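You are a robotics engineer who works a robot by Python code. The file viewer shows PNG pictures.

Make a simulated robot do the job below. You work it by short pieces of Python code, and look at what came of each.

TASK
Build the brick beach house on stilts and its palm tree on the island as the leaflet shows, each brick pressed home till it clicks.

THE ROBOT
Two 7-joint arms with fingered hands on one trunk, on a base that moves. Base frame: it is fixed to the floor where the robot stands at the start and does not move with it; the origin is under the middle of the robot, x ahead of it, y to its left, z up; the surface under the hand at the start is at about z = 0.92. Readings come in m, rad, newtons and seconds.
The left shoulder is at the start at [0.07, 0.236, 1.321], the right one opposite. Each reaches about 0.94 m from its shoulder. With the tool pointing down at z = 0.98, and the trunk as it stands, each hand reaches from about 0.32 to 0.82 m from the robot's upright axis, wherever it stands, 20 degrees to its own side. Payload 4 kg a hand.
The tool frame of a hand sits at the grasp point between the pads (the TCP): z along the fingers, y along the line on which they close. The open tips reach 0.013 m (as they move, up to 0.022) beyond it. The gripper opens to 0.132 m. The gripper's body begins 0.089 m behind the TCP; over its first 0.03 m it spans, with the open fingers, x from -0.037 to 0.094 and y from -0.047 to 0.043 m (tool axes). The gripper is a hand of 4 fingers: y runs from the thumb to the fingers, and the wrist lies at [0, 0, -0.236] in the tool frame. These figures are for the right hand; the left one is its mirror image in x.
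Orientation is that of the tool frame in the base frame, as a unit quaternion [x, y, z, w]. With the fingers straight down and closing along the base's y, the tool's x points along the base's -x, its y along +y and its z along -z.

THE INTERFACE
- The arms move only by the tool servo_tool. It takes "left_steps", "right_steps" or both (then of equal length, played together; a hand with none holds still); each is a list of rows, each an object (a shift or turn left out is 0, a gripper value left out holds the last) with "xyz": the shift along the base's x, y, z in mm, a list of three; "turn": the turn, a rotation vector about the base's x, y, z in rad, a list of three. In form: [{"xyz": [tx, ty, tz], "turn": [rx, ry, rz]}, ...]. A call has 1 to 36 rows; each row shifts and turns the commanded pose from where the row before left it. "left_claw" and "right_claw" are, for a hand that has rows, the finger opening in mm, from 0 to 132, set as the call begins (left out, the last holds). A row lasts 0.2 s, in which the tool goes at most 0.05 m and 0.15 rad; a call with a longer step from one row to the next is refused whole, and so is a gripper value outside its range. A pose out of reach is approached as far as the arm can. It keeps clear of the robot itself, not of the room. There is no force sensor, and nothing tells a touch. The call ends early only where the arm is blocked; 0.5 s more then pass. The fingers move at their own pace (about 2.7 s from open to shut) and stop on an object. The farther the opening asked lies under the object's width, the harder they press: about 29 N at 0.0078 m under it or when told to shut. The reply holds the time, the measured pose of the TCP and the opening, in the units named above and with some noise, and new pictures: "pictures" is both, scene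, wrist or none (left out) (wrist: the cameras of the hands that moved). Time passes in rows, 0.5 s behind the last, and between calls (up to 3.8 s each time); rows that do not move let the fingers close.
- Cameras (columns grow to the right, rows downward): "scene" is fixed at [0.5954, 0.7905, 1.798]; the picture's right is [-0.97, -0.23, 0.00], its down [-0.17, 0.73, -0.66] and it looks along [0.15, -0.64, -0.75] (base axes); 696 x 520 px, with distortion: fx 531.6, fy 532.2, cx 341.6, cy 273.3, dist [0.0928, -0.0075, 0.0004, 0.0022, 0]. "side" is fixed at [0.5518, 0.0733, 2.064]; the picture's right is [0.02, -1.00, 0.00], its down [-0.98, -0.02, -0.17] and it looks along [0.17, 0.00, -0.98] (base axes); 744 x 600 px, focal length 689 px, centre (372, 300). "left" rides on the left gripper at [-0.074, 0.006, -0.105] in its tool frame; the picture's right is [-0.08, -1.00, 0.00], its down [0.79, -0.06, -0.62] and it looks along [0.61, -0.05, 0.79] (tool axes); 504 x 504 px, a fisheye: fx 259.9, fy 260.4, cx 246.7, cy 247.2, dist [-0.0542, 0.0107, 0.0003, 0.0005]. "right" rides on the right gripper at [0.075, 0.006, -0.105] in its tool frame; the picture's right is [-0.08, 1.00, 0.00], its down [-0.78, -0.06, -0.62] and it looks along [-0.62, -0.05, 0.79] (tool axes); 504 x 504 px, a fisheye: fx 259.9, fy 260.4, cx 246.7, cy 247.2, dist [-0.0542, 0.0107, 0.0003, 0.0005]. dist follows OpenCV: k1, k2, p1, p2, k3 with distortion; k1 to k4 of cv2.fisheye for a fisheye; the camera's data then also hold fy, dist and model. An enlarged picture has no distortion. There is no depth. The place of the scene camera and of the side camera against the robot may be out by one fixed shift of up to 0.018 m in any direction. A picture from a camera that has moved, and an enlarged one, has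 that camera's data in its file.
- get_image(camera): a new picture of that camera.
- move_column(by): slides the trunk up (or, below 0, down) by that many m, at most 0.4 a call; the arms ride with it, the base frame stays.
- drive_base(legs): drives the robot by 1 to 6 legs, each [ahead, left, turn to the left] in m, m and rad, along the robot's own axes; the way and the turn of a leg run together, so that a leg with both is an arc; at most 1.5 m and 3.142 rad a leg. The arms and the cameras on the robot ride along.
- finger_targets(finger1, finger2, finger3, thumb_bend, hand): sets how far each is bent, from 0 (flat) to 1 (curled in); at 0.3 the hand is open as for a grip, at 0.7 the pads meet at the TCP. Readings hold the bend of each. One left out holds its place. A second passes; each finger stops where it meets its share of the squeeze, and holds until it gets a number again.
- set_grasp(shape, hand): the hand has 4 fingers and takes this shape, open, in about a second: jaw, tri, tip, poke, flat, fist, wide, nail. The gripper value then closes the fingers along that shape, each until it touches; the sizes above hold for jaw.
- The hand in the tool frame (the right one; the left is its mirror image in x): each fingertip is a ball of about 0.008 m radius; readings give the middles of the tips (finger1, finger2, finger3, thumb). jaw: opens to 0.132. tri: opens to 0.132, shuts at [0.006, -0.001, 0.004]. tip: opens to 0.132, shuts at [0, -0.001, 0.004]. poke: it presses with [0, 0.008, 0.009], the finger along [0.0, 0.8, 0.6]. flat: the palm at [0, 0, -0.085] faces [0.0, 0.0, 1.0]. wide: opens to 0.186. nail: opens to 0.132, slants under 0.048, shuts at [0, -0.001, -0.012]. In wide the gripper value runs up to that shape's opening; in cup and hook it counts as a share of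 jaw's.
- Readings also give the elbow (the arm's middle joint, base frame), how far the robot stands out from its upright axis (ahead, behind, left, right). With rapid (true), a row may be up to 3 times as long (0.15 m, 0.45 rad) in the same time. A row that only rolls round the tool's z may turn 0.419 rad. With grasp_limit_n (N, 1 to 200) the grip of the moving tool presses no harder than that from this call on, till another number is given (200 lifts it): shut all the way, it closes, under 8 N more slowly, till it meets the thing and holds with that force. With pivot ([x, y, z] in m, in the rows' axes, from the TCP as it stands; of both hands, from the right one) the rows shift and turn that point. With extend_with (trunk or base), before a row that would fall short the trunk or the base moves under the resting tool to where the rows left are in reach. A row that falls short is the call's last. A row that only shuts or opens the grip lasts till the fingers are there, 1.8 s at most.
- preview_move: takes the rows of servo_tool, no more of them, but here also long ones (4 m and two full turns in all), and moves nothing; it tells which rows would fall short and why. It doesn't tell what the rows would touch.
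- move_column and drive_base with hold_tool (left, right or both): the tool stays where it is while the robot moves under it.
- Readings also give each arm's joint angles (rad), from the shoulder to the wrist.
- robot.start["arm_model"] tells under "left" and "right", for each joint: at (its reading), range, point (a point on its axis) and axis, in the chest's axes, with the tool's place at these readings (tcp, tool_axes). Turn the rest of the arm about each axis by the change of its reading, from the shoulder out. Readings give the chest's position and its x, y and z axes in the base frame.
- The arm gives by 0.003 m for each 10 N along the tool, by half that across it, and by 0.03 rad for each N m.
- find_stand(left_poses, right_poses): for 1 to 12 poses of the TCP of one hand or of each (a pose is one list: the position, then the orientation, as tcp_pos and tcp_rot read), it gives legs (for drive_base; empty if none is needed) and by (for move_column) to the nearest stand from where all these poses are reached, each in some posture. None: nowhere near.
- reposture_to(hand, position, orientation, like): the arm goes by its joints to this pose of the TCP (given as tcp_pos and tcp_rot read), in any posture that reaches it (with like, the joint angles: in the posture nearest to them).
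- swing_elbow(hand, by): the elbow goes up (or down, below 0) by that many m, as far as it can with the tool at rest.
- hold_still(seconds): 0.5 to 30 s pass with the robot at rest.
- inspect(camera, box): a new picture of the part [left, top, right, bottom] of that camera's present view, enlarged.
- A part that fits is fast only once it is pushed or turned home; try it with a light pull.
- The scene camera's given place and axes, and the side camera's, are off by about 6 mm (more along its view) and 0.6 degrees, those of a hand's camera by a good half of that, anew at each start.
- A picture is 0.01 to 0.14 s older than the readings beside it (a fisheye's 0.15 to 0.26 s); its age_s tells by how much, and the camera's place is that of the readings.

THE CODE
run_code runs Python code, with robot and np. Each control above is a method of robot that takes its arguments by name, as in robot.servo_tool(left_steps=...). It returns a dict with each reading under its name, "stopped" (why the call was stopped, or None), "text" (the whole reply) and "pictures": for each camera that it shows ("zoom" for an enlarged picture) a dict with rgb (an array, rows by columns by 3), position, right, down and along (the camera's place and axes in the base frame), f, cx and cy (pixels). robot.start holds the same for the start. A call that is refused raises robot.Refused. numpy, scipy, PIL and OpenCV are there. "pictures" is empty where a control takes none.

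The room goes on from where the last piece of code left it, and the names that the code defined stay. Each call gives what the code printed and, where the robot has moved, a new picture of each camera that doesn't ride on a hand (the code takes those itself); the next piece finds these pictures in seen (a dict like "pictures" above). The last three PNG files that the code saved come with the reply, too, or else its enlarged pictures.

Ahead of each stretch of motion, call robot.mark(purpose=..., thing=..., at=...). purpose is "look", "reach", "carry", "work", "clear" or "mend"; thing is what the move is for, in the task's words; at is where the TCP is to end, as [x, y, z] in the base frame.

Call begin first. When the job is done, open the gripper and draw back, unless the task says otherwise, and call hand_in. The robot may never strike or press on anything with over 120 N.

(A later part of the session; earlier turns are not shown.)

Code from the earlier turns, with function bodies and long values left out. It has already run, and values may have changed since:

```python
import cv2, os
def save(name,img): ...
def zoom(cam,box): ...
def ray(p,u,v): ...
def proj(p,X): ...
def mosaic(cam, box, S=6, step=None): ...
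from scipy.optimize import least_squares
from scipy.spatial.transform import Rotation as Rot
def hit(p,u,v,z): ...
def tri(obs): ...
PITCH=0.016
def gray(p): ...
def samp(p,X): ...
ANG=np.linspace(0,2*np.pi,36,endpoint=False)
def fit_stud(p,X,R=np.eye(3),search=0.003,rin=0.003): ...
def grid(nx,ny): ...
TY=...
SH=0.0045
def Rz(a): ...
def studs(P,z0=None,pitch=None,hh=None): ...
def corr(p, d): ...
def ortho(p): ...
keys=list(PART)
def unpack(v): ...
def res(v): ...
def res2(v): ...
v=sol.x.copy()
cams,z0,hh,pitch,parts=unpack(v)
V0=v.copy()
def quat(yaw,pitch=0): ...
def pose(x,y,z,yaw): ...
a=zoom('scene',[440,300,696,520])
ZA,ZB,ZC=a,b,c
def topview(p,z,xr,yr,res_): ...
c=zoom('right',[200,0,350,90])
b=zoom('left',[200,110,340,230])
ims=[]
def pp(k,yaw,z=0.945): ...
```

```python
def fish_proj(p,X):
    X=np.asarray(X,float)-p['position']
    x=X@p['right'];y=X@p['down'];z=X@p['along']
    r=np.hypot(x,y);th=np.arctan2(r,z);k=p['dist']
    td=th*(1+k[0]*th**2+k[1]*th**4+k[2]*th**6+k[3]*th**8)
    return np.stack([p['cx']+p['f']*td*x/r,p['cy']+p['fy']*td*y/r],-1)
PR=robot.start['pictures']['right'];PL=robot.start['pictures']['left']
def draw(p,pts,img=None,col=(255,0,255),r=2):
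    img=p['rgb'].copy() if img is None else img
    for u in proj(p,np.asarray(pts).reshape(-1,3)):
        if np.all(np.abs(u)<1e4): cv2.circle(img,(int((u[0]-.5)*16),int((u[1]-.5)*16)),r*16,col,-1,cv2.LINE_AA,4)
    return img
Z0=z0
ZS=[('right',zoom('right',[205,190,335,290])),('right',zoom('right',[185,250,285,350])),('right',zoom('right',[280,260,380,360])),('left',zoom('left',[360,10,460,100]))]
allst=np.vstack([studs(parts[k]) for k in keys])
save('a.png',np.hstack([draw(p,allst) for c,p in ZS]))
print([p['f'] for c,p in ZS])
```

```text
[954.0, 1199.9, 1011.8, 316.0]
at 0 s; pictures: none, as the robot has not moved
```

View /workdir/runs/start0/a.png

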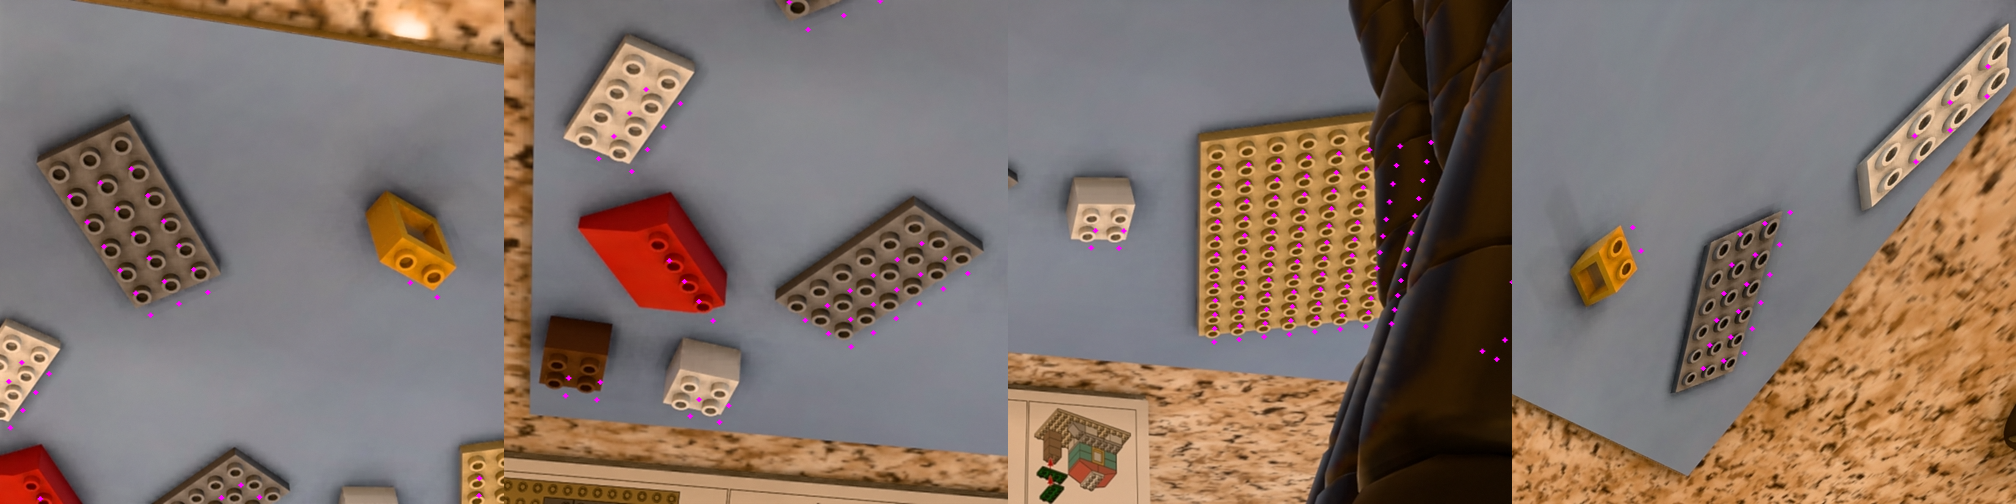

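```python
for c_,p in ZS: ortho(p);gray(p)
def ext(k,dirn):
    s=studs(parts[k]);return s[np.argmax(s[:,:2]@np.array(dirn))]
man=[(0,ext('D2',(-1,-1)),(59,173)),(0,ext('D2',(-1,.3)),(122,146)),(0,ext('D2',(1,-.3)),(142,296)),(0,ext('D2',(1,1)),(201,273)),(0,ext('Y2',(1,1)),(433,276)),
(1,ext('WP',(-1,0)),(129,68)),(1,ext('WP',(1,0)),(116,153)),(1,ext('D1',(1,0)),(339,333)),(1,ext('D1',(0,1)),(457,259)),(2,ext('base',(-1,-1)),(208,155)),(2,ext('base',(1,-1)),(205,331))]
s=least_squares(lambda d:np.concatenate([proj(corr(ZS[i][1],d),X)-uv for i,X,uv in man]),np.zeros(6));print(s.x,np.abs(s.fun).max())
dR=s.x
manL=[(ext('D2',(-1,.3)),(1691-1512,378)),(ext('D2',(1,-.3)),(1771-1512,227)),(ext('Y2',(1,1)),(1618-1512,246)),(ext('WP',(-1,0)),(1892-1512,179)),(ext('WP',(1,0)),(1999-1512,49))]
s=least_squares(lambda d:np.r_[np.concatenate([proj(corr(ZS[3][1],d),X)-uv for X,uv in manL]),d[3:]/0.005],np.zeros(6));print(s.x,np.abs(s.fun).max())
dL=s.x
def collect(p,plist,search=0.002,margin=12,mincon=0.2):
    out=[];h,w=p['rgb'].shape[:2]
    for Xs in plist:
        for X in Xs:
            if (X-p['position'])@p['along']<0.02: continue
            u=proj(p,X)
            if not(margin<u[0]<w-margin and margin<u[1]<h-margin): continue
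            f=fit_stud(p,X,search=search)
            if f and f['con']>mincon and f['inl']>0.75 and abs(f['r']-0.0029)<0.0004: out.append((X,f['uv']))
    return out
OR=[];OL=[]
for i in range(3):
    OR+=[(i,X,uv) for X,uv in collect(corr(ZS[i][1],dR),[allst])]
OL=[(3,X,uv) for X,uv in collect(corr(ZS[3][1],dL),[allst])]
print(len(OR),len(OL))
for O,d0 in [(OR,dR),(OL,dL)]:
    s=least_squares(lambda d:np.concatenate([proj(corr(ZS[i][1],d),X)-uv for i,X,uv in O]),d0,loss='soft_l1',f_scale=.3);print(s.x,np.sqrt(np.mean(s.fun**2)))
```

```text
[ 0.0129  0.003  -0.0002  0.0003  0.0007  0.    ] 1.4195308322123878
[ 0.0092 -0.0026  0.0033 -0.0025  0.0013 -0.0075] 1.4926178407670985
144 28
[ 0.0131  0.0038 -0.0012 -0.0018  0.0009 -0.0002] 0.06529893159068416
[ 0.0101 -0.0014  0.0015 -0.0045 -0.0001 -0.0095] 0.05014107677126009
at 0 s; pictures: none, as the robot has not moved
```

```python
OFF=np.array([-0.0116,-0.0012,0.0])
PART={k:dict(ty=parts[k]['ty'],x=parts[k]['x']+OFF[0],y=parts[k]['y']+OFF[1],yaw=parts[k]['yaw']) for k in keys}
DSIDE=V0[0:6]+np.r_[OFF,0,0,0];DSCENE=V0[6:12]+np.r_[OFF,0,0,0]
AM=robot.start['arm_model']
def fk(hand,q,full=False):
    m=AM[hand];R=np.eye(3);t=np.zeros(3);pts=[];axs=[]
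    for i in range(7):
        a=np.array(m['axis'][i]);a/=np.linalg.norm(a);p=np.array(m['point'][i])
        pts.append(R@p+t);axs.append(R@a)
        Ri=Rot.from_rotvec(a*(q[i]-m['at'][i])).as_matrix()
        t=R@(p-Ri@p)+t;R=R@Ri
    P=R@np.array(m['tcp'])+t;RR=R@np.array(m['tool_axes']).T
    return (P,RR,pts,axs) if full else (P,RR)
def ik(hand,P,R,q0,chest,head,w=0.002):
    Rc=Rz(head);Pl=Rc.T@(np.array(P)-chest);Rl=Rc.T@R
    lo,hi=np.array(AM[hand]['range']).T
    def f(q):
        p,r=fk(hand,q);return np.r_[p-Pl,0.2*Rot.from_matrix(r@Rl.T).as_rotvec(),w*(q-q0)]
    s=least_squares(f,np.clip(q0,lo+.051,hi-.051),bounds=(lo+.05,hi-.05))
    return s.x,np.linalg.norm(s.fun[:6])
def Rtool(yaw,pitch=0): return Rot.from_quat(quat(yaw,pitch)).as_matrix()
tg={'build_far':(.89,.11,.95,6),'build_top':(.86,.06,1.06,6),'palm':(.76,.03,1.0,6)}
for k,yw in dict(W1=0,W2=0,W3=-6,W4=-25,S=-13,D1=42,D2=-67,Y1=23,Y2=-36,T1=48,T2=50,T3=-79,T4=22,R1=83,R2=-73,WP=55,B1=-7,B2=-41,B3=-17,G1=-4,G2=79).items(): tg[k]=(PART[k]['x'],PART[k]['y'],.945,yw)
def ev(hand,xy,head,zc,add=0):
    q0=np.array(AM[hand]['at']);ch=np.array([*xy,zc])
    t=tg['build_far'];qb,e=ik(hand,t[:3],Rtool(np.radians(t[3]+add)),q0,ch,np.radians(head))
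    print(hand,xy,head,zc,'qb',qb.round(2))
    for k,t in tg.items():
        q,e=ik(hand,t[:3],Rtool(np.radians(t[3]+add)),qb,ch,np.radians(head))
        if e>0.001: print('   ',k,round(e*1000),q.round(2))
ev('right',(.075,.225),60,1.32);ev('right',(.075,.225),60,1.22);ev('left',(.075,.225),-85,1.32);ev('left',(.075,.225),-85,1.22)
```

```text
right (0.075, 0.225) 60 1.32 qb [-0.44  1.96 -0.53  1.26 -0.66  0.6   0.92]
    T1 21 [-1.1   2.24 -0.2   0.97 -0.22  0.81  0.7 ]
    R2 13 [-1.05  1.36  0.31  0.08 -1.42  0.74  0.73]
    B1 39 [-1.1   2.45 -0.1   1.11 -0.21  0.69  1.91]
    B3 15 [ 1.11  1.84 -2.52  0.62 -0.34  0.99  0.82]
    G1 101 [-1.1   2.35 -0.09  1.   -0.18  0.59  1.76]
    G2 45 [-1.1   2.31 -0.14  1.   -0.21  0.72  0.24]
right (0.075, 0.225) 60 1.22 qb [-0.23  2.12 -0.66  1.32 -0.77  0.72  0.88]
    Y2 34 [ 1.18  2.52 -1.47  2.2  -1.42  0.2   1.37]
    B1 6 [-1.1   2.52 -0.11  0.86 -0.32  1.05  1.84]
    G1 69 [-1.1   2.44 -0.2   0.79 -0.1   0.89  1.87]
    G2 14 [-1.1   2.39 -0.29  0.77 -0.07  1.08  0.39]
left (0.075, 0.225) -85 1.32 qb [ 1.69  1.81 -1.85  1.02 -1.42  0.06 -2.33]
    W4 14 [ 1.5   0.8  -2.52  0.27 -1.02  0.89 -2.3 ]
    B3 27 [ 1.5   0.71 -2.52  0.26 -0.96  0.87 -2.03]
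    G1 62 [ 1.22  1.86 -2.52  0.56 -0.41  0.83 -2.35]
    G2 8 [ 1.04  1.75 -2.52  0.57 -0.22  1.05 -0.62]
left (0.075, 0.225) -85 1.22 qb [ 0.79  1.9  -1.1   1.13 -1.42  0.33 -2.24]
    W4 19 [ 1.75  0.82 -2.52  0.33 -1.3   0.78 -2.5 ]
    Y1 17 [ 1.23  2.52 -1.54  1.77 -1.42  0.25 -1.99]
    T4 50 [ 1.14  2.52 -1.51  2.17 -1.42  0.21 -1.62]
    R2 7 [ 2.06  0.95 -2.52  0.95 -1.26  0.52 -2.95]
    B3 30 [ 1.73  0.73 -2.52  0.32 -1.22  0.8  -2.22]
    G1 44 [ 1.    1.84 -2.52  0.39 -0.18  1.15 -2.12]
at 0 s; pictures: none, as the robot has not moved
```

```python
an=np.radians(-11.35);NV=np.array([np.cos(an),np.sin(an)]);TV=np.array([-np.sin(an),np.cos(an)])
def ev2(hand,t,head,zc,names,n=0.03,verbose=False):
    xy=n*NV+t*TV;ch=np.array([*xy,zc]);qb=np.array([0,2.0,0,1.2,0,1.0,0.5]);out={}
    for k in names:
        T=tg[k];q,e=ik(hand,T[:3],Rtool(np.radians(T[3])),qb,ch,np.radians(head),w=0.001)
        if verbose: print(k,round(e*1000),q.round(2))
        if e>0.001: out[k]=round(e*1000)
    return out
names=['build_far','W4','B3','R2','T1','B1','G2','G1','Y2','D2','T4','R1','W2']
for head in [65,78]:
  for t in [0.12,0.17,0.22]:
    for zc in [1.2,1.26]:
        print(head,t,zc,ev2('right',t,head,zc,names))
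```

```text
65 0.12 1.2 {'T1': 13, 'B1': 38, 'G2': 40, 'G1': 100, 'Y2': 12, 'D2': 60, 'R1': 10}
65 0.12 1.26 {'T1': 26, 'B1': 53, 'G2': 54, 'G1': 115, 'Y2': 2, 'R1': 17}
65 0.17 1.2 {'B1': 15, 'G2': 22, 'G1': 79, 'Y2': 36}
65 0.17 1.26 {'T1': 10, 'B1': 30, 'G2': 35, 'G1': 93}
65 0.22 1.2 {'G2': 5, 'G1': 59, 'Y2': 57}
65 0.22 1.26 {'B3': 7, 'B1': 9, 'G2': 18, 'G1': 72}
78 0.12 1.2 {'B1': 8, 'G2': 16, 'G1': 72, 'Y2': 74}
78 0.12 1.26 {'B3': 5, 'T1': 2, 'B1': 21, 'G2': 27, 'G1': 84}
78 0.17 1.2 {'B3': 15, 'G1': 53, 'D2': 7}
78 0.17 1.26 {'W4': 6, 'B3': 21, 'G2': 10, 'G1': 64, 'D2': 4}
78 0.22 1.2 {'W4': 15, 'B3': 33, 'G1': 36, 'D2': 27}
78 0.22 1.26 {'W4': 22, 'B3': 38, 'G1': 46, 'D2': 25}
at 0 s; pictures: none, as the robot has not moved
```

```python
robot.mark(purpose='reach',thing='white stilt brick',at=[round(PART['W2']['x'],3),round(PART['W2']['y'],3),0.95])
r=robot.drive_base(legs=[[0,0,1.305],[0.145,-0.010,0]])
print(r['text'])
if not r['stopped']:
    r=robot.move_column(by=-0.08);print(r['stopped'],r['chest position'])
    r=robot.set_grasp(shape='tip',hand='right');print(r['text'])
```

```text
clock: 5.3
left_tcp_pos: [0.0009, 0.5447, 1.2452]
left_tcp_rot: [-0.608, 0.794, 0.0, -0.001]
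left_grip_width: 0.1318
left_shape: jaw
left_bend: [0.3, 0.3, 0.3, 0.3]
left_fingertips: [[-0.0225, 0.0745, 0.0058], [0.0, 0.0744, 0.0047], [0.0227, 0.0747, 0.0047], [-0.0005, -0.0758, 0.0038]]
left_joint angles: [2.478, 0.661, -1.806, 2.204, -1.424, 0.768, -1.627]
left_elbow: [-0.2945, 0.4952, 1.5486]
right_tcp_pos: [0.2964, 0.4634, 1.2046]
right_tcp_rot: [-0.607, 0.795, -0.002, -0.002]
right_grip_width: 0.1317
right_shape: jaw
right_bend: [0.3, 0.3, 0.3, 0.3]
right_fingertips: [[0.0234, 0.0738, 0.0047], [0.0004, 0.074, 0.0047], [-0.0228, 0.0734, 0.0048], [-0.0003, -0.0755, 0.0039]]
right_joint angles: [-0.468, 2.557, 0.979, 2.292, -1.049, 0.724, 1.627]
right_elbow: [0.4985, 0.2451, 1.5829]
trunk travel left (down, up): [-0.8, 0.14]
robot x, y, heading: [0.0536, 0.1366, 1.305]
stands out: [0.482, 0.288, 0.497, 0.485]
chest position: [0.0485, 0.1416, 1.3203]
chest axes: [[0.2633, 0.9647, -0.0035], [-0.9647, 0.2633, 0.0], [0.0009, 0.0034, 1.0]]
None [0.0483, 0.1398, 1.2414]
clock: 7.8
left_tcp_pos: [0.0001, 0.5439, 1.1653]
left_tcp_rot: [-0.608, 0.794, 0.0, 0.0]
left_grip_width: 0.1318
left_shape: jaw
left_bend: [0.3, 0.3, 0.3, 0.3]
left_fingertips: [[-0.0225, 0.0745, 0.0058], [0.0, 0.0744, 0.0047], [0.0227, 0.0747, 0.0047], [-0.0005, -0.0758, 0.0038]]
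left_joint angles: [2.475, 0.66, -1.806, 2.203, -1.424, 0.764, -1.627]
left_elbow: [-0.2942, 0.4947, 1.4662]
right_tcp_pos: [0.296, 0.4633, 1.1246]
right_tcp_rot: [-0.606, 0.795, -0.001, 0.0]
right_grip_width: 0.1318
right_shape: tip
right_bend: [0.02, 0.3, 0.02, 0.26]
right_fingertips: [[0.0233, 0.1016, -0.0111], [0.0004, 0.074, 0.0047], [-0.0232, 0.1019, -0.011], [0.0001, -0.0763, 0.0038]]
right_joint angles: [-0.471, 2.557, 0.977, 2.29, -1.047, 0.721, 1.625]
right_elbow: [0.4989, 0.2464, 1.5052]
trunk travel left (down, up): [-0.72, 0.22]
robot x, y, heading: [0.0536, 0.1364, 1.305]
stands out: [0.482, 0.288, 0.497, 0.485]
chest position: [0.0484, 0.1403, 1.2413]
chest axes: [[0.2633, 0.9647, -0.0027], [-0.9647, 0.2633, -0.0001], [0.0007, 0.0026, 1.0]]
at 8 s; pictures: scene, side
```

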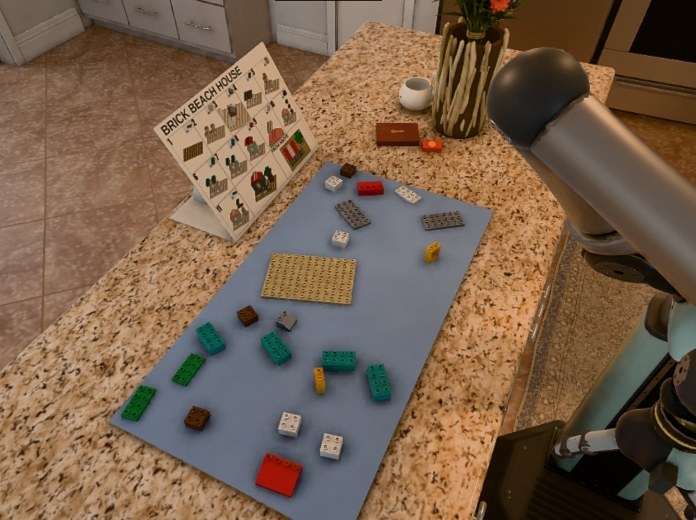

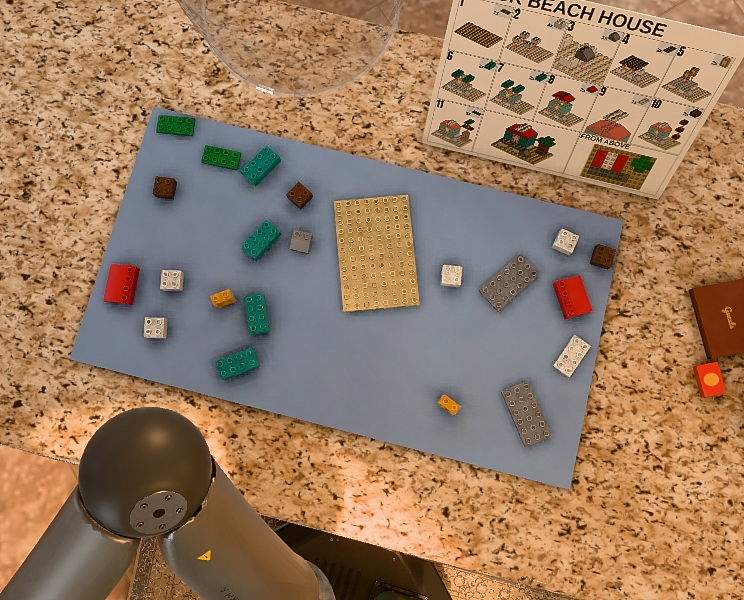

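```python
LAST=r
def tcp(r=None):
    r=r or LAST;return np.array(r['right_tcp_pos']),Rot.from_quat(r['right_tcp_rot']).as_matrix()
CMD=[np.array(LAST['right_tcp_pos']),tcp()[1]]
def yaw_of(R): return np.arctan2(-R[0,1],R[1,1])
def long_rows(P0,R0,wps):
    rows=[]
    for P,R in wps:
        rows.append(dict(xyz=list((np.array(P)-P0)*1000),turn=list(Rot.from_matrix(R@R0.T).as_rotvec())));P0,R0=np.array(P),R
    return rows
def prev(wps):
    return robot.preview_move(right_steps=long_rows(CMD[0],CMD[1],wps))['text']
def W(x,y,z,yaw,pitch=0): return (np.array([x,y,z]),Rtool(np.radians(yaw),np.radians(pitch)))
first=[W(PART['W2']['x'],PART['W2']['y'],1.0,0),W(.89,.11,1.0,6)]
for k,T in tg.items():
    print(k,prev(first+[W(T[0],T[1],max(1.0,T[2]),T[3]),W(*T)]+[W(T[0],T[1],1.0,T[3]),W(.86,.07,1.05,6)]).replace('\n',' ')[:420])
```

```text
build_far every row is in reach right fingertips at the last pose, as now bent (base frame): [[0.826, 0.168, 1.061], [0.852, 0.143, 1.045], [0.872, 0.173, 1.061], [0.868, -0.007, 1.046]]
build_top every row is in reach right fingertips at the last pose, as now bent (base frame): [[0.826, 0.168, 1.061], [0.852, 0.143, 1.045], [0.872, 0.173, 1.061], [0.868, -0.007, 1.046]]
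palm every row is in reach right fingertips at the last pose, as now bent (base frame): [[0.826, 0.168, 1.061], [0.852, 0.143, 1.045], [0.872, 0.173, 1.061], [0.868, -0.007, 1.046]]
W1 every row is in reach right fingertips at the last pose, as now bent (base frame): [[0.826, 0.168, 1.061], [0.852, 0.143, 1.045], [0.872, 0.173, 1.061], [0.868, -0.007, 1.046]]
W2 every row is in reach right fingertips at the last pose, as now bent (base frame): [[0.826, 0.168, 1.061], [0.852, 0.143, 1.045], [0.872, 0.173, 1.061], [0.868, -0.007, 1.046]]
W3 every row is in reach right fingertips at the last pose, as now bent (base frame): [[0.826, 0.168, 1.061], [0.852, 0.143, 1.045], [0.872, 0.173, 1.061], [0.868, -0.007, 1.046]]
W4 every row is in reach right fingertips at the last pose, as now bent (base frame): [[0.826, 0.168, 1.061], [0.852, 0.143, 1.045], [0.872, 0.173, 1.061], [0.868, -0.007, 1.046]]
S every row is in reach right fingertips at the last pose, as now bent (base frame): [[0.826, 0.168, 1.061], [0.852, 0.143, 1.045], [0.872, 0.173, 1.061], [0.868, -0.007, 1.046]]
D1 every row is in reach right fingertips at the last pose, as now bent (base frame): [[0.826, 0.168, 1.061], [0.852, 0.143, 1.045], [0.872, 0.173, 1.061], [0.868, -0.007, 1.046]]
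D2 right hand would fall short: row 3, 4, 5, 6 (row 3: joint 2, 5 at its end (1 is at the shoulder); short by 0.185 m and 0.524 rad; another posture of the arm reaches the last pose; with extend_with the robot looks for a place from which the rows are in reach) right fingertips at the last pose, as now bent (base frame): [[0.826, 0.168, 1.061], [0.852, 0.143, 1.045], [0.872, 0.173, 1.061], [0.868, -0.007, 1.046]]
Y1 every row is in reach right fingertips at the last pose, as now bent (base frame): [[0.826, 0.168, 1.061], [0.852, 0.143, 1.045], [0.872, 0.173, 1.061], [0.868, -0.007, 1.046]]
Y2 right hand would fall short: row 3, 4, 5, 6 (row 3: joint 2, 5 at its end (1 is at the shoulder); short by 0.111 m and 0.209 rad; another posture of the arm reaches the last pose; with extend_with the robot looks for a place from which the rows are in reach) right fingertips at the last pose, as now bent (base frame): [[0.826, 0.168, 1.061], [0.852, 0.143, 1.045], [0.872, 0.173, 1.061], [0.868, -0.007, 1.046]]
T1 every row is in reach right fingertips at the last pose, as now bent (base frame): [[0.826, 0.168, 1.061], [0.852, 0.143, 1.045], [0.872, 0.173, 1.061], [0.868, -0.007, 1.046]]
T2 every row is in reach right fingertips at the last pose, as now bent (base frame): [[0.826, 0.168, 1.061], [0.852, 0.143, 1.045], [0.872, 0.173, 1.061], [0.868, -0.007, 1.046]]
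T3 every row is in reach right fingertips at the last pose, as now bent (base frame): [[0.826, 0.168, 1.061], [0.852, 0.143, 1.045], [0.872, 0.173, 1.061], [0.868, -0.007, 1.046]]
T4 every row is in reach right fingertips at the last pose, as now bent (base frame): [[0.826, 0.168, 1.061], [0.852, 0.143, 1.045], [0.872, 0.173, 1.061], [0.868, -0.007, 1.046]]
R1 every row is in reach right fingertips at the last pose, as now bent (base frame): [[0.826, 0.168, 1.061], [0.852, 0.143, 1.045], [0.872, 0.173, 1.061], [0.868, -0.007, 1.046]]
R2 every row is in reach right fingertips at the last pose, as now bent (base frame): [[0.826, 0.168, 1.061], [0.852, 0.143, 1.045], [0.872, 0.173, 1.061], [0.868, -0.007, 1.046]]
WP every row is in reach right fingertips at the last pose, as now bent (base frame): [[0.826, 0.168, 1.061], [0.852, 0.143, 1.045], [0.872, 0.173, 1.061], [0.868, -0.007, 1.046]]
B1 right hand would fall short: row 3, 4, 5 (row 3: joint 1 at its end (1 is at the shoulder); short by 0.005 m and 0.0 rad; another posture of the arm reaches the last pose; with extend_with the robot looks for a place from which the rows are in reach) right fingertips at the last pose, as now bent (base frame): [[0.826, 0.168, 1.061], [0.852, 0.143, 1.045], [0.872, 0.173, 1.061], [0.868, -0.007, 1.046]]
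B2 every row is in reach right fingertips at the last pose, as now bent (base frame): [[0.826, 0.168, 1.061], [0.852, 0.143, 1.045], [0.872, 0.173, 1.061], [0.868, -0.007, 1.046]]
B3 right hand would fall short: row 4, 5 (row 4: joint 3 at its end (1 is at the shoulder); short by 0.047 m and 0.0 rad; another posture of the arm reaches the last pose; with extend_with the robot looks for a place from which the rows are in reach) right fingertips at the last pose, as now bent (base frame): [[0.826, 0.168, 1.061], [0.852, 0.143, 1.045], [0.872, 0.173, 1.061], [0.868, -0.007, 1.046]]
G1 right hand would fall short: row 3, 4, 5, 6 (row 3: joint 1 at its end (1 is at the shoulder); short by 0.145 m and 0.07 rad; another posture of the arm reaches the last pose; with extend_with the robot looks for a place from which the rows are in reach) right fingertips at the last pose, as now bent (base frame): [[0.826, 0.168, 1.061], [0.852, 0.143, 1.045], [0.872, 0.173, 1.061], [0.868, -0.007, 1.046]]
G2 right hand would fall short: row 3, 4, 5 (row 3: joint 1 at its end (1 is at the shoulder); short by 0.03 m and 0.14 rad; another posture of the arm reaches the last pose; with extend_with the robot looks for a place from which the rows are in reach) right fingertips at the last pose, as now bent (base frame): [[0.826, 0.168, 1.061], [0.852, 0.143, 1.045], [0.872, 0.173, 1.061], [0.868, -0.007, 1.046]]
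at 8 s; pictures: scene, side
```

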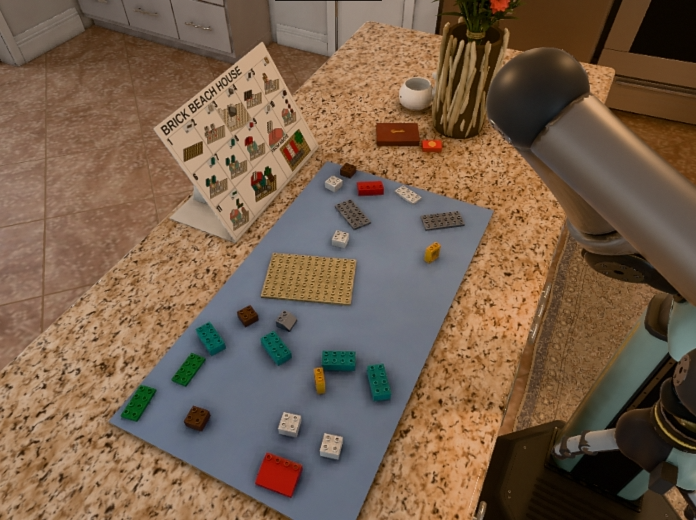

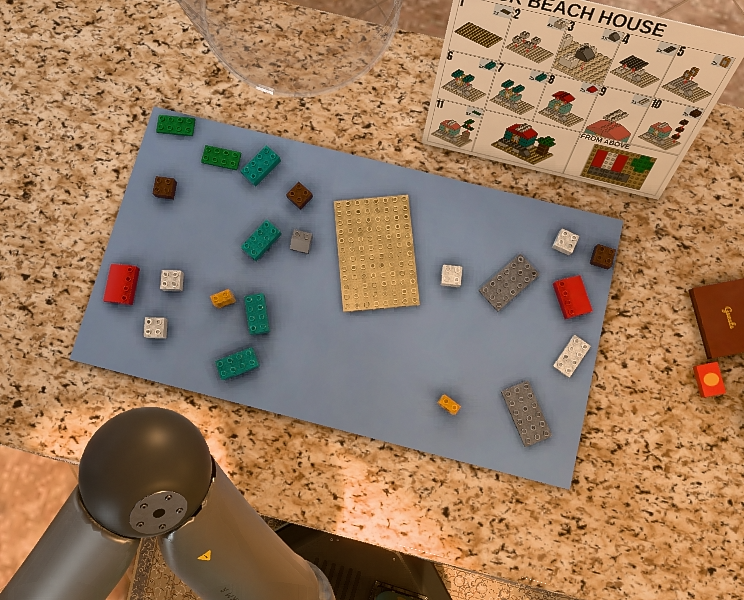

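```python
def smooth_path(pts,rad):
    pts=[np.array(p,float) for p in pts];out=[pts[0]]
    for i in range(1,len(pts)-1):
        a,b,c=pts[i-1],pts[i],pts[i+1]
        la,lc=np.linalg.norm(a-b),np.linalg.norm(c-b)
        if la<1e-6 or lc<1e-6: continue
        ra=min(rad,la*(0.5 if i>1 else 0.7));rc=min(rad,lc*(0.5 if i<len(pts)-2 else 0.7))
        p0=b+(a-b)/la*ra;p2=b+(c-b)/lc*rc
        for t in np.linspace(0,1,20): out.append((1-t)**2*p0+2*t*(1-t)*b+t*t*p2)
    out.append(pts[-1]);out=np.array(out)
    s=np.r_[0,np.cumsum(np.linalg.norm(np.diff(out,axis=0),axis=1))]
    return out,s
def plan(pts,R1=None,vmax=0.045,acc=0.014,v0=0.006,v1=0.004,rad=0.05,rs=(0.0,0.0),wmax=0.14,start=None,rv=None):
    P0,R0=start or CMD
    R1=R0 if R1 is None else R1
    path,s=smooth_path([P0]+list(pts),rad);L=s[-1]
    if rv is None: rv=Rot.from_matrix(R1@R0.T).as_rotvec()
    A=np.linalg.norm(rv)
    if L<1e-5:
        n=max(1,int(np.ceil(A/wmax)));return [(P0,Rot.from_rotvec(rv*(i+1)/n).as_matrix()@R0) for i in range(n)]
    sa,sb=rs[0],L-rs[1]
    if sb-sa<0.2*L: sa,sb=0.4*L,0.6*L
    g=np.linspace(0,L,801)
    u=np.clip((g-sa)/(sb-sa),0,1);fr=0.5*u+0.5*u*u*(3-2*u)
    vl=np.minimum(vmax,wmax/np.maximum(A*np.gradient(fr,g),1e-9))
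    vl[0]=min(vl[0],v0);vl[-1]=min(vl[-1],v1);ds=g[1]
    for i in range(1,801): vl[i]=min(vl[i],np.sqrt(vl[i-1]**2+2*acc*ds))
    for i in range(799,-1,-1): vl[i]=min(vl[i],np.sqrt(vl[i+1]**2+2*acc*0.6*ds))
    T=np.r_[0,np.cumsum(ds/(0.5*(vl[1:]+vl[:-1])))];n=max(1,int(np.ceil(T[-1])))
    ss=np.interp(np.arange(1,n+1)*T[-1]/n,T,g)
    return [(np.array([np.interp(x,s,path[:,k]) for k in range(3)]),Rot.from_rotvec(rv*np.interp(x,g,fr)).as_matrix()@R0) for x in ss]
LOG=[]
def run(wps,claw=None,check=True,**kw):
    global LAST
    rows=long_rows(CMD[0],CMD[1],wps)
    rows=[dict(xyz=[round(float(a),3) for a in w['xyz']],turn=[round(float(a),6) for a in w['turn']]) for w in rows]
    assert len(rows)<=36,len(rows)
    if check:
        t=robot.preview_move(right_steps=rows)['text']
        if 'every row is in reach' not in t: raise RuntimeError(t)
    if claw is not None: kw['right_claw']=claw
    r=robot.servo_tool(right_steps=rows,**kw);LAST=r
    CMD[0],CMD[1]=np.array(wps[-1][0]),wps[-1][1]
    P,R=tcp(r);LOG.append((CMD[0].copy(),CMD[1].copy(),r))
    print('t=%.1f rows %d'%(r['clock'],len(rows)),'stopped' if r['stopped'] else '',r['stopped'] or '','meas-cmd mm',((P-CMD[0])*1000).round(1),'deg',np.degrees(Rot.from_matrix(R@CMD[1].T).as_rotvec()).round(2),'w',r['right_grip_width'],'tips',r['right_fingertips'][1],r['right_fingertips'][3])
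    if r['stopped']: raise RuntimeError(r['text'])
    return r
def at(P): return [round(float(a),4) for a in P]
P=np.array([PART['W2']['x'],PART['W2']['y'],0.99])
robot.mark(purpose='reach',thing='white stilt brick',at=at([P[0],P[1],0.953]))
r=run(plan([P+[0,0,0.06],P],Rtool(PART['W2']['yaw']+np.pi/2),rs=(0,0.03)),claw=46)
print(r['text'])
im=robot.get_image(camera='right');print(im['text'][:600])
save('a.png',cv2.resize(im['pictures']['right']['rgb'],None,fx=2,fy=2,interpolation=cv2.INTER_CUBIC))
```

```text
t=11.9 rows 15   meas-cmd mm [ 1.2 -1.5  1.7] deg [-0.    0.34  0.09] w 0.0458 tips [-0.0004, 0.0299, 0.006] [-0.0003, -0.0322, 0.0042]
clock: 11.9
left_tcp_pos: [0.0011, 0.5453, 1.1656]
left_tcp_rot: [-0.608, 0.794, 0.0, 0.0]
left_grip_width: 0.1318
left_shape: jaw
left_bend: [0.3, 0.3, 0.3, 0.3]
left_fingertips: [[-0.0225, 0.0745, 0.0058], [0.0, 0.0744, 0.0047], [0.0227, 0.0747, 0.0047], [-0.0005, -0.0758, 0.0038]]
left_joint angles: [2.477, 0.66, -1.806, 2.201, -1.426, 0.768, -1.628]
left_elbow: [-0.2942, 0.4947, 1.4662]
right_tcp_pos: [0.6887, 0.4299, 0.9917]
right_tcp_rot: [-0.001, 1.0, 0.0, -0.003]
right_grip_width: 0.0458
right_shape: tip
right_bend: [0.03, 0.56, 0.03, 0.56]
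right_fingertips: [[0.0233, 0.0987, -0.0085], [-0.0004, 0.0299, 0.006], [-0.0232, 0.0993, -0.0095], [-0.0003, -0.0322, 0.0042]]
right_joint angles: [-0.415, 2.101, 0.119, 1.71, -1.148, 0.431, 1.681]
right_elbow: [0.607, 0.1586, 1.3884]
right joints allow a turn about the tool's z of: [1.396, -4.887]
trunk travel left (down, up): [-0.72, 0.22]
robot x, y, heading: [0.0536, 0.1364, 1.305]
stands out: [0.567, 0.288, 0.495, 0.61]
chest position: [0.0492, 0.1387, 1.2406]
chest axes: [[0.2633, 0.9647, -0.0027], [-0.9647, 0.2633, 0.001], [0.0017, 0.0023, 1.0]]
taken
at 12 s; pictures: scene, side, a.png
```

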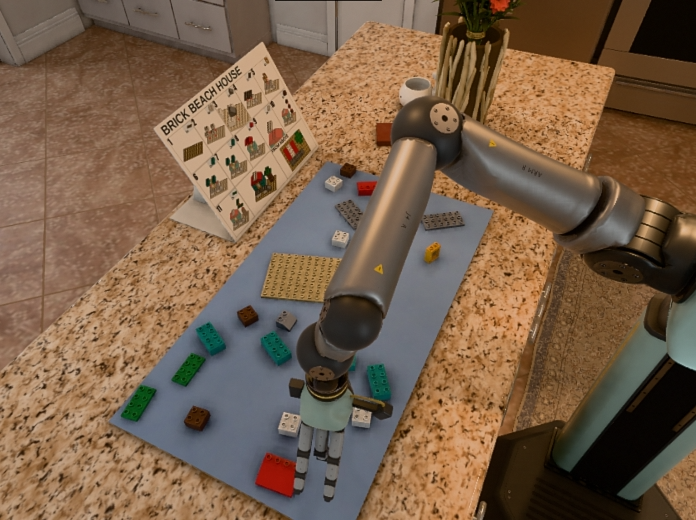

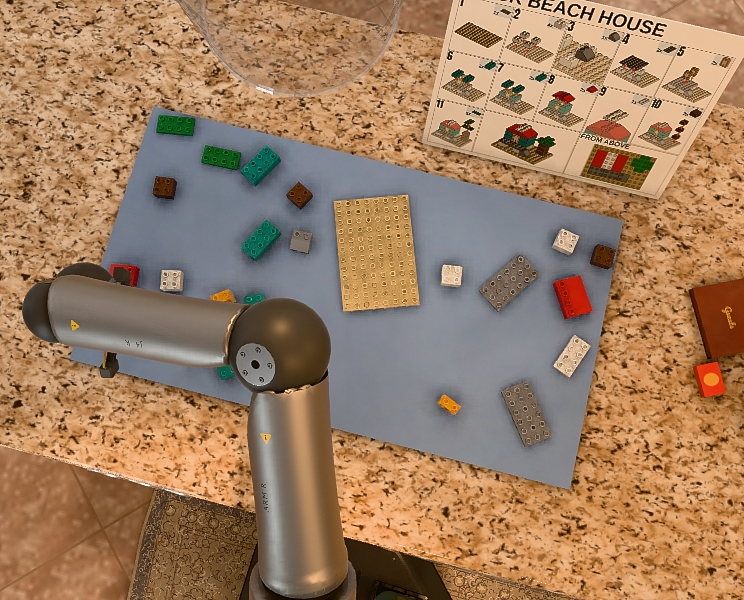

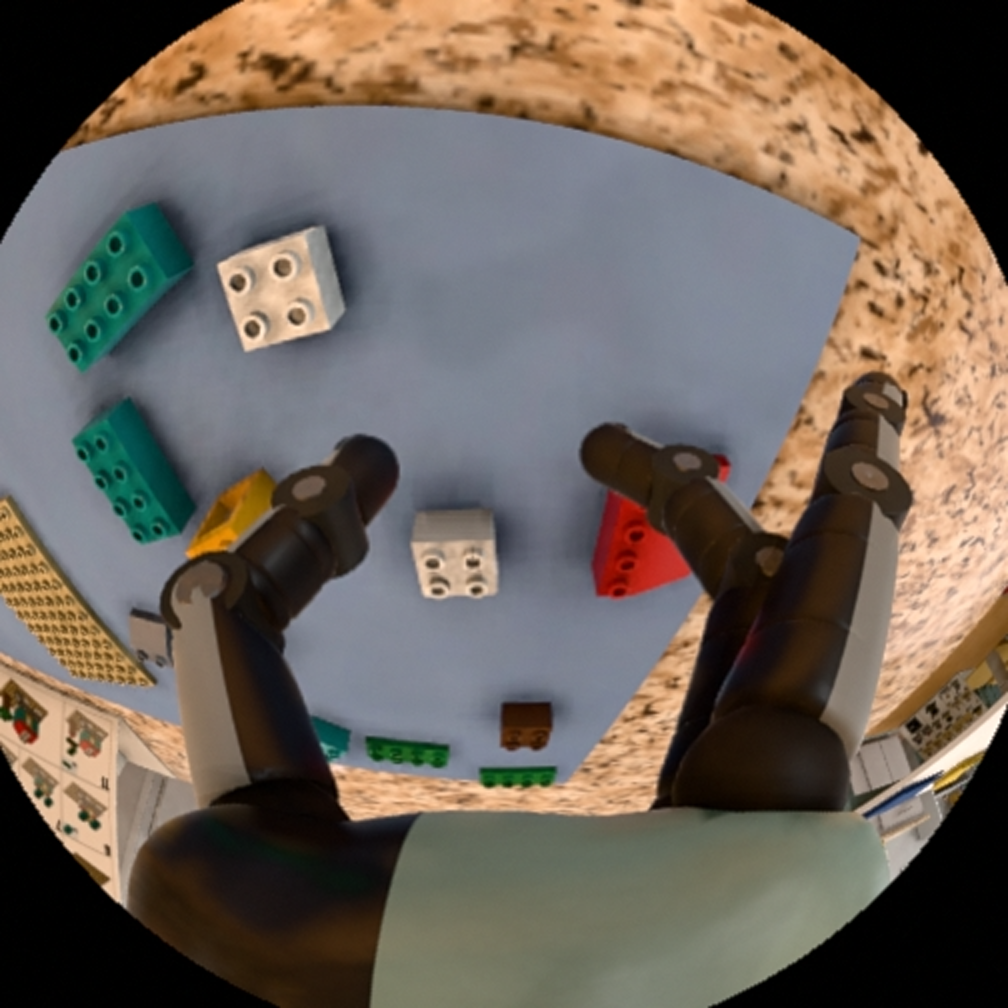

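```python
from scipy.signal import fftconvolve
def wcam():
    return robot.get_image(camera='right')['pictures']['right']
def wzoom(pf,Xs,pad=10,minsize=84):
    uv=fish_proj(pf,np.asarray(Xs).reshape(-1,3))
    lo,hi=uv.min(0)-pad,uv.max(0)+pad;c=(lo+hi)/2;s=min(500,max(minsize,(hi-lo).max()))
    x0,y0=np.clip(c-s/2,0,504-s)
    return ortho(zoom('right',[x0,y0,x0+s,y0+s]))
def find_part(p,ty,xy,z,rad=0.03,yaws=None,res_=0.0004,top=1):
    ext_=rad+0.01+0.008*max(TY[ty]['n'])
    g=np.arange(-ext_,ext_,res_);X,Y=np.meshgrid(g+xy[0],g+xy[1],indexing='ij')
    Q=np.stack([X,Y,np.full_like(X,z)],-1);I=samp(p,Q)
    sc=np.zeros_like(I)
    from scipy.ndimage import shift as sh
    def S(a,dx,dy): return cv2.warpAffine(a,np.float32([[1,0,-dy],[0,1,-dx]]),a.shape[::-1],borderMode=cv2.BORDER_REPLICATE)
    I=I.astype(np.float32)
    for a in ANG[::2]:
        c,s=np.cos(a)/res_,np.sin(a)/res_
        sc+=np.clip(S(I,c*.0037,s*.0037)-S(I,c*.0023,s*.0023),-.3,.3)/18
    sc=sc.astype(np.float32);best=[]
    st=TY[ty]['st']*PITCH
    mask=np.hypot(X-xy[0],Y-xy[1])<rad
    for yw in (np.radians(np.arange(0,360 if ty[0]=='s' else 180,2)) if yaws is None else yaws):
        o_=st@Rz(yw)[:2,:2].T/res_
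        t=sum(S(sc,a,b) for a,b in o_)/len(st)*mask
        i,j=np.unravel_index(t.argmax(),t.shape);best.append((t[i,j],X[i,j],Y[i,j],yw))
    b=max(best);return dict(ty=ty,x=b[1],y=b[2],yaw=b[3],score=float(b[0]))
PF=wcam()
def fish_ray(p,u,v):
    a=(u-p['cx'])/p['f'];b=(v-p['cy'])/p['fy'];td=np.hypot(a,b);th=td;k=p['dist']
    for _ in range(10): th=td/(1+k[0]*th**2+k[1]*th**4+k[2]*th**6+k[3]*th**8)
    return p['along']*np.cos(th)+(p['right']*a+p['down']*b)/td*np.sin(th)
d=fish_ray(PF,134,149);X=PF['position']+d*(0.9526-PF['position'][2])/d[2];print(X)
z=wzoom(PF,[X+[.02,.02,0],X-[.02,.02,.02]])
f=find_part(z,'b22',X[:2],Z0+.0192+SH);print(f)
PART['W2'].update(x=f['x'],y=f['y'],yaw=f['yaw'])
VS=[z]+[wzoom(PF,studs(PART[k])) for k in ['W1','T4','T3','B1','G1']]
allst=np.vstack([studs(PART[k]) for k in keys])
ims=[draw(p,allst) for p in VS]
save('a.png',np.vstack([np.hstack(ims[:3]),np.hstack(ims[3:])]))
```

```text
[0.6447 0.3648 0.9526]
{'ty': 'b22', 'x': np.float64(0.6450571475631202), 'y': np.float64(0.3643916158013432), 'yaw': np.float64(1.6406094968746698), 'score': 0.30000007152557373}
at 12 s; pictures: a.png
```

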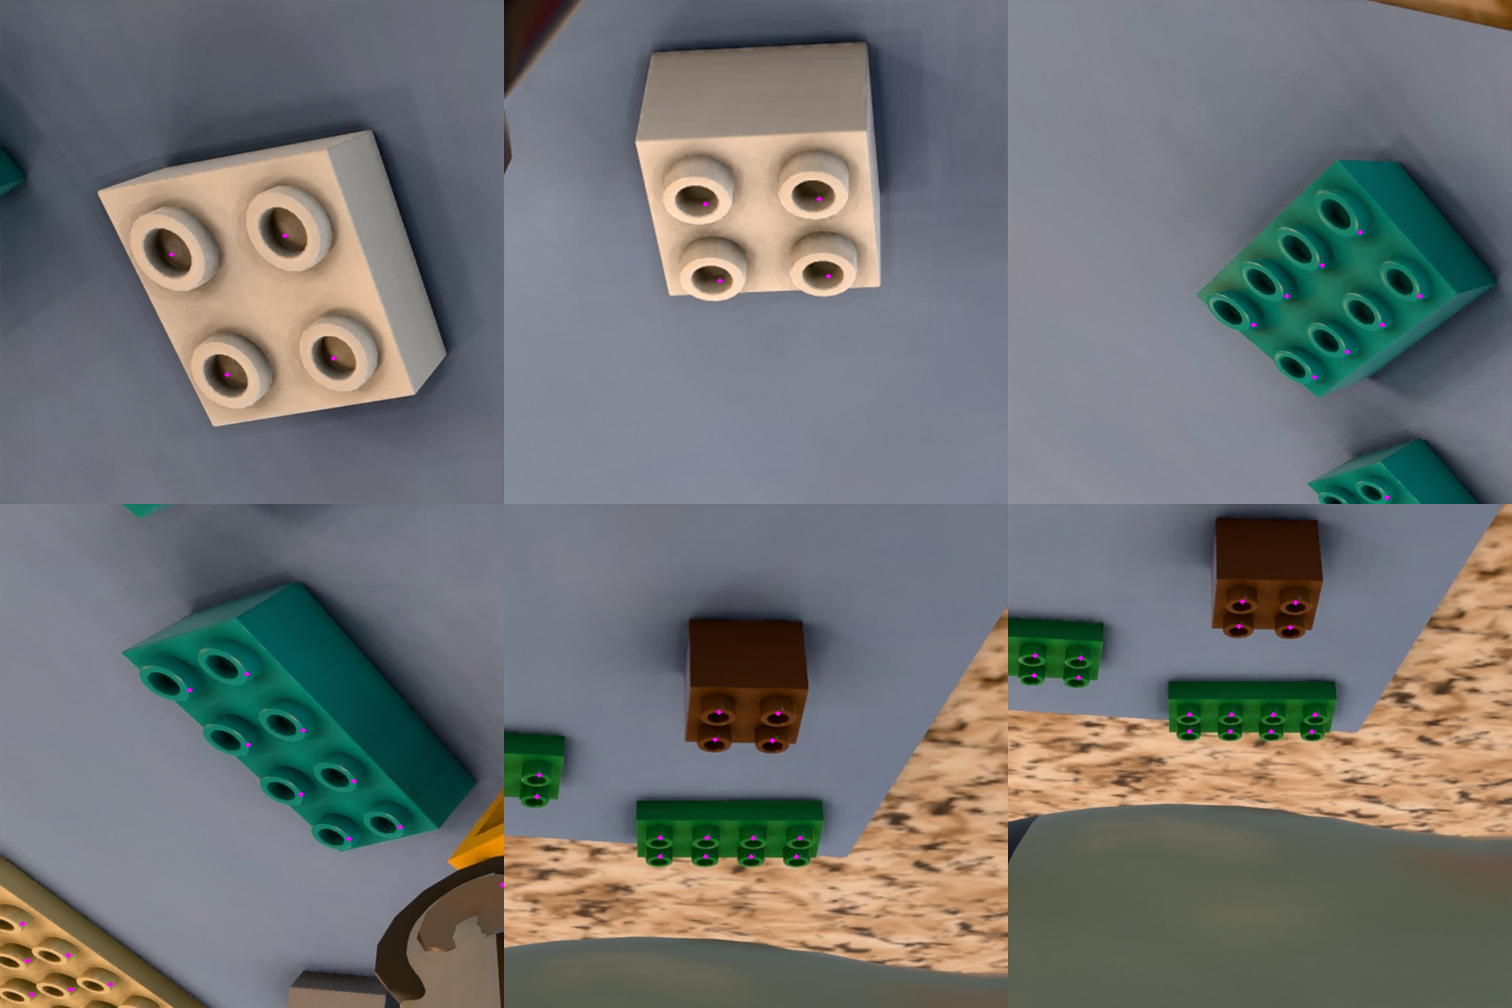

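```python
def pnp(views,Xs,d0=np.zeros(6),search=0.004,iters=2,verbose=True,prior=(0.01,0.02)):
    d=np.array(d0,float)
    for it in range(iters):
        O=[(p,X,uv) for p in views for X,uv in collect(corr(p,d),[Xs],search=search if it==0 else 0.0012)]
        if len(O)<3: return None,O
        def f(d_):
            return np.r_[np.concatenate([(proj(corr(p,d_),X)-uv)*1500/p['f'] for p,X,uv in O]),(d_[:3]-d0[:3])/prior[0]*.3,(d_[3:]-d0[3:])/prior[1]*.3]
        s=least_squares(f,d,loss='soft_l1',f_scale=0.7);d=s.x
    if verbose: print('pnp n',len(O),'d',(d*1000).round(2),'rms',np.sqrt(np.mean(s.fun[:-6]**2)).round(2))
    return d,O
for p in VS: gray(p)
stat=np.vstack([studs(PART[k]) for k in keys if k!='W2'])
d1,O=pnp(VS,stat,np.array([0.001,0.003,-0.002,0,0,0]))
def fit_part(views,P,d=np.zeros(6),z0=None,search=0.003):
    P=dict(P)
    for it in range(2):
        S_=studs(P,z0);obs=[]
        for p in views:
            q=corr(p,d)
            for i,X in enumerate(S_):
                for _,uv in collect(q,[[X]],search=search if it==0 else 0.001): obs.append((q,i,uv))
        if len(obs)<2: return None
        def f(v):
            S2=studs(dict(ty=P['ty'],x=v[0],y=v[1],yaw=v[2]),z0)
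            return np.concatenate([proj(q,S2[i])-uv for q,i,uv in obs])
        s=least_squares(f,[P['x'],P['y'],P['yaw']],loss='soft_l1');P.update(x=s.x[0],y=s.x[1],yaw=s.x[2])
    P['n']=len(obs);P['rms']=float(np.sqrt(np.mean(s.fun**2)));return P
Pn=fit_part(VS[:1],PART['W2'],d1);print(Pn);PART['W2']=Pn
HE=[]  # (tcp pos, tcp rot, camera pose in map)
def campose(p): return p['position'].copy(),np.array([p['right'],p['down'],p['along']]).T
Pt,Rt=tcp()
print('given cam in tool',Rt.T@(PF['position']-Pt))
HE.append((Pt,Rt,*campose(corr(VS[0],d1))))
tips=Pt+np.array(LAST['right_fingertips'])@Rt.T
ims=[]
for i in [3,1,0]:
    p=wzoom(PF,tips[i]);im=p['rgb'].copy();u=proj(p,tips[i]);rr=p['f']*0.008/np.linalg.norm(tips[i]-p['position'])
    cv2.circle(im,(int(u[0]),int(u[1])),int(rr),(255,0,255),1);ims.append((255*(im/255.)**.7));print(u,rr,p['f'],p['cx'],p['cy'])
save('a.png',np.hstack(ims))
```

```text
pnp n 53 d [ 3.96  0.53 -3.41 -0.59 -0.3  -1.12] rms 0.32
{'ty': 'b22', 'x': np.float64(0.64811332102044), 'y': np.float64(0.3664301902253485), 'yaw': np.float64(1.64867045158344), 'n': 4, 'rms': 0.1995072590767127}
given cam in tool [ 0.0762  0.0062 -0.1054]
[272.633  258.5419] 81.1799004289017 1411.5 611.1 312.8
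[240.6227 260.3139] 82.9581050640101 1423.9 -73.6 366.7
[195.4143 284.6826] 36.919407714925725 665.0 -417.3 436.3
at 12 s; pictures: a.png
```

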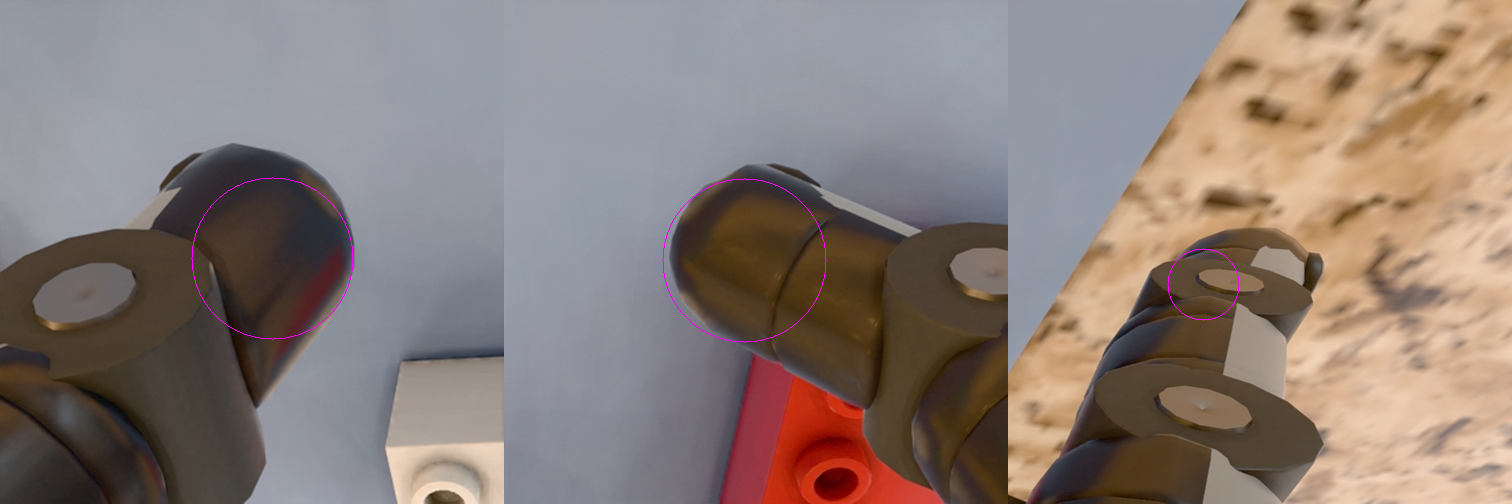

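```python
def toolhit(uv,xt):
    d=Rt.T@fish_ray(PF,*uv);o_=Rt.T@(PF['position']-Pt);return (o_+d*(xt-o_[0])/d[0])*1000
for n,uv,xt in [('tipM',(611,453),0),('DIP',(686,461),.011),('PIP',(768,556),.012),('tipT',(364,470),0),('IP',(308,488),.012),('MCP',(203,582),.013),('f1 DIP',(874,400),.034),('f1 PIP',(868,476),.035)]:
    print(n,toolhit(np.array(uv)/2,xt).round(1))
a=zoom('scene',[260,370,400,510]);b=zoom('right',[70,170,470,420])
save('a.png',np.hstack([255*(a['rgb'][:504]/255.)**.7,255*(b['rgb']/255.)**.6]))
```

```text
tipM [ 0.  31.4  6.8]
DIP [ 11.   44.6 -14. ]
PIP [ 12.   51.5 -46.3]
tipT [  0.  -34.7   6.3]
IP [ 12.  -40.8 -16.7]
MCP [ 13.  -55.8 -46.6]
f1 DIP [ 34.   83.3 -27.1]
f1 PIP [ 35.   61.2 -53.7]
at 12 s; pictures: a.png
```

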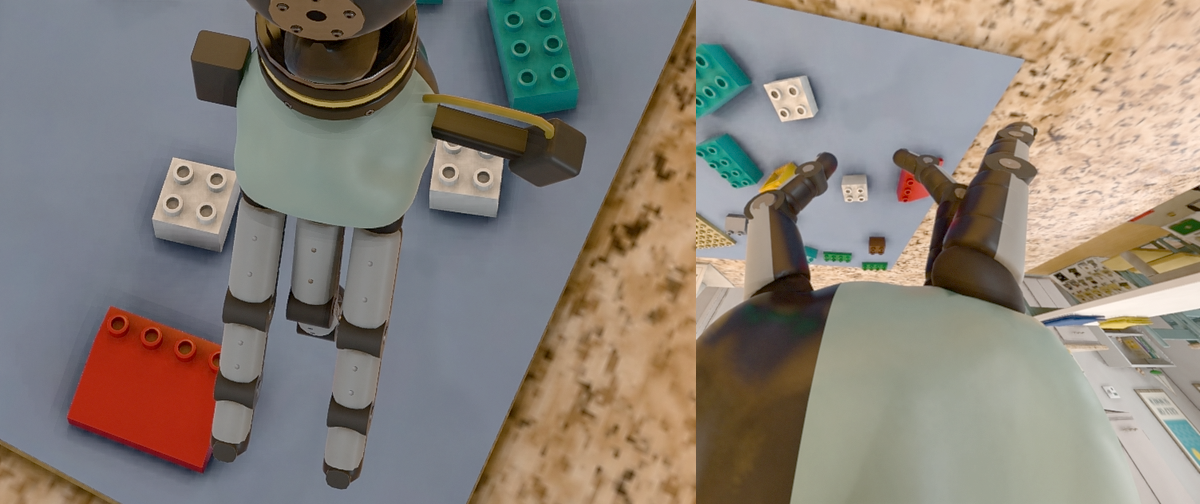

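```python
CT_P=np.array([0.0748,0.0061,-0.1062])
_al=np.array([-0.6145,-0.0487,0.7874]);_al/=np.linalg.norm(_al);_ri=np.array([-0.079,0.997,0.]);_ri-=_al*(_ri@_al);_ri/=np.linalg.norm(_ri)
CT_R=np.array([_ri,np.cross(_al,_ri),_al]).T
def tool_from_cam(p):
    c,Rc=campose(p);R=Rc@CT_R.T;return c-R@CT_P,R
def rv(R): return np.degrees(Rot.from_matrix(R).as_rotvec())
TM=tool_from_cam(corr(VS[0],d1))
print(TM[0]-CMD[0],rv(TM[1]@CMD[1].T),rv(TM[1]@Rt.T))
BIAS=[TM[0]-CMD[0],TM[1]@CMD[1].T]   # map pose = command + bias
def setbias(TM):
    BIAS[0],BIAS[1]=TM[0]-CMD[0],TM[1]@CMD[1].T
def C(P): return np.array(P)-BIAS[0]
def CR(R): return BIAS[1].T@R
PINCH=np.array([0,-0.001,0.005])
def grasp_pose(k,yaw,h,dx=0,pitch=0):
    R=Rtool(yaw,pitch);c=np.array([PART[k]['x'],PART[k]['y'],Z0+h])+Rz(yaw)@np.array([dx,0,0])
    return c-R@PINCH,R
G,GR=grasp_pose('W2',PART['W2']['yaw']-np.pi/2,0.0145)
robot.mark(purpose='reach',thing='white stilt brick',at=at(C(G)))
r=run(plan([C(G)+[0,0,0.04],C(G)],CR(GR),rs=(0,0.03),rad=0.02,vmax=0.03))
PF=wcam()
def camguess(p):
    # correction that puts the given camera at the pose expected from the command and the bias
    R=BIAS[1]@CMD[1];P=CMD[0]+BIAS[0]+R@CT_P
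    c,Rc=campose(ortho(p));return np.r_[P-c,Rot.from_matrix(R@CT_R@Rc.T).as_rotvec()]
d0=camguess(PF);print(d0)
VS=[wzoom(corr(PF,d0),studs(PART[k]),pad=25) for k in ['W2','W1','B1']]
save('a.png',np.hstack([draw(corr(p,d0),np.vstack([studs(PART[k]) for k in keys])) for p in VS]+[PF['rgb']]))
```

```text
[ 0.0038 -0.0008 -0.0024] [-0.0109  0.3217  0.1532] [-0.0106 -0.0221  0.0683]
t=13.6 rows 6   meas-cmd mm [-1.5 -0.8  0.5] deg [-0.12  0.2   0.16] w 0.0458 tips [-0.0008, 0.0309, 0.0053] [-0.0003, -0.0322, 0.0042]
[ 0.0056  0.0009 -0.0015  0.0019  0.0033 -0.0003]
at 14 s; pictures: scene, side
```

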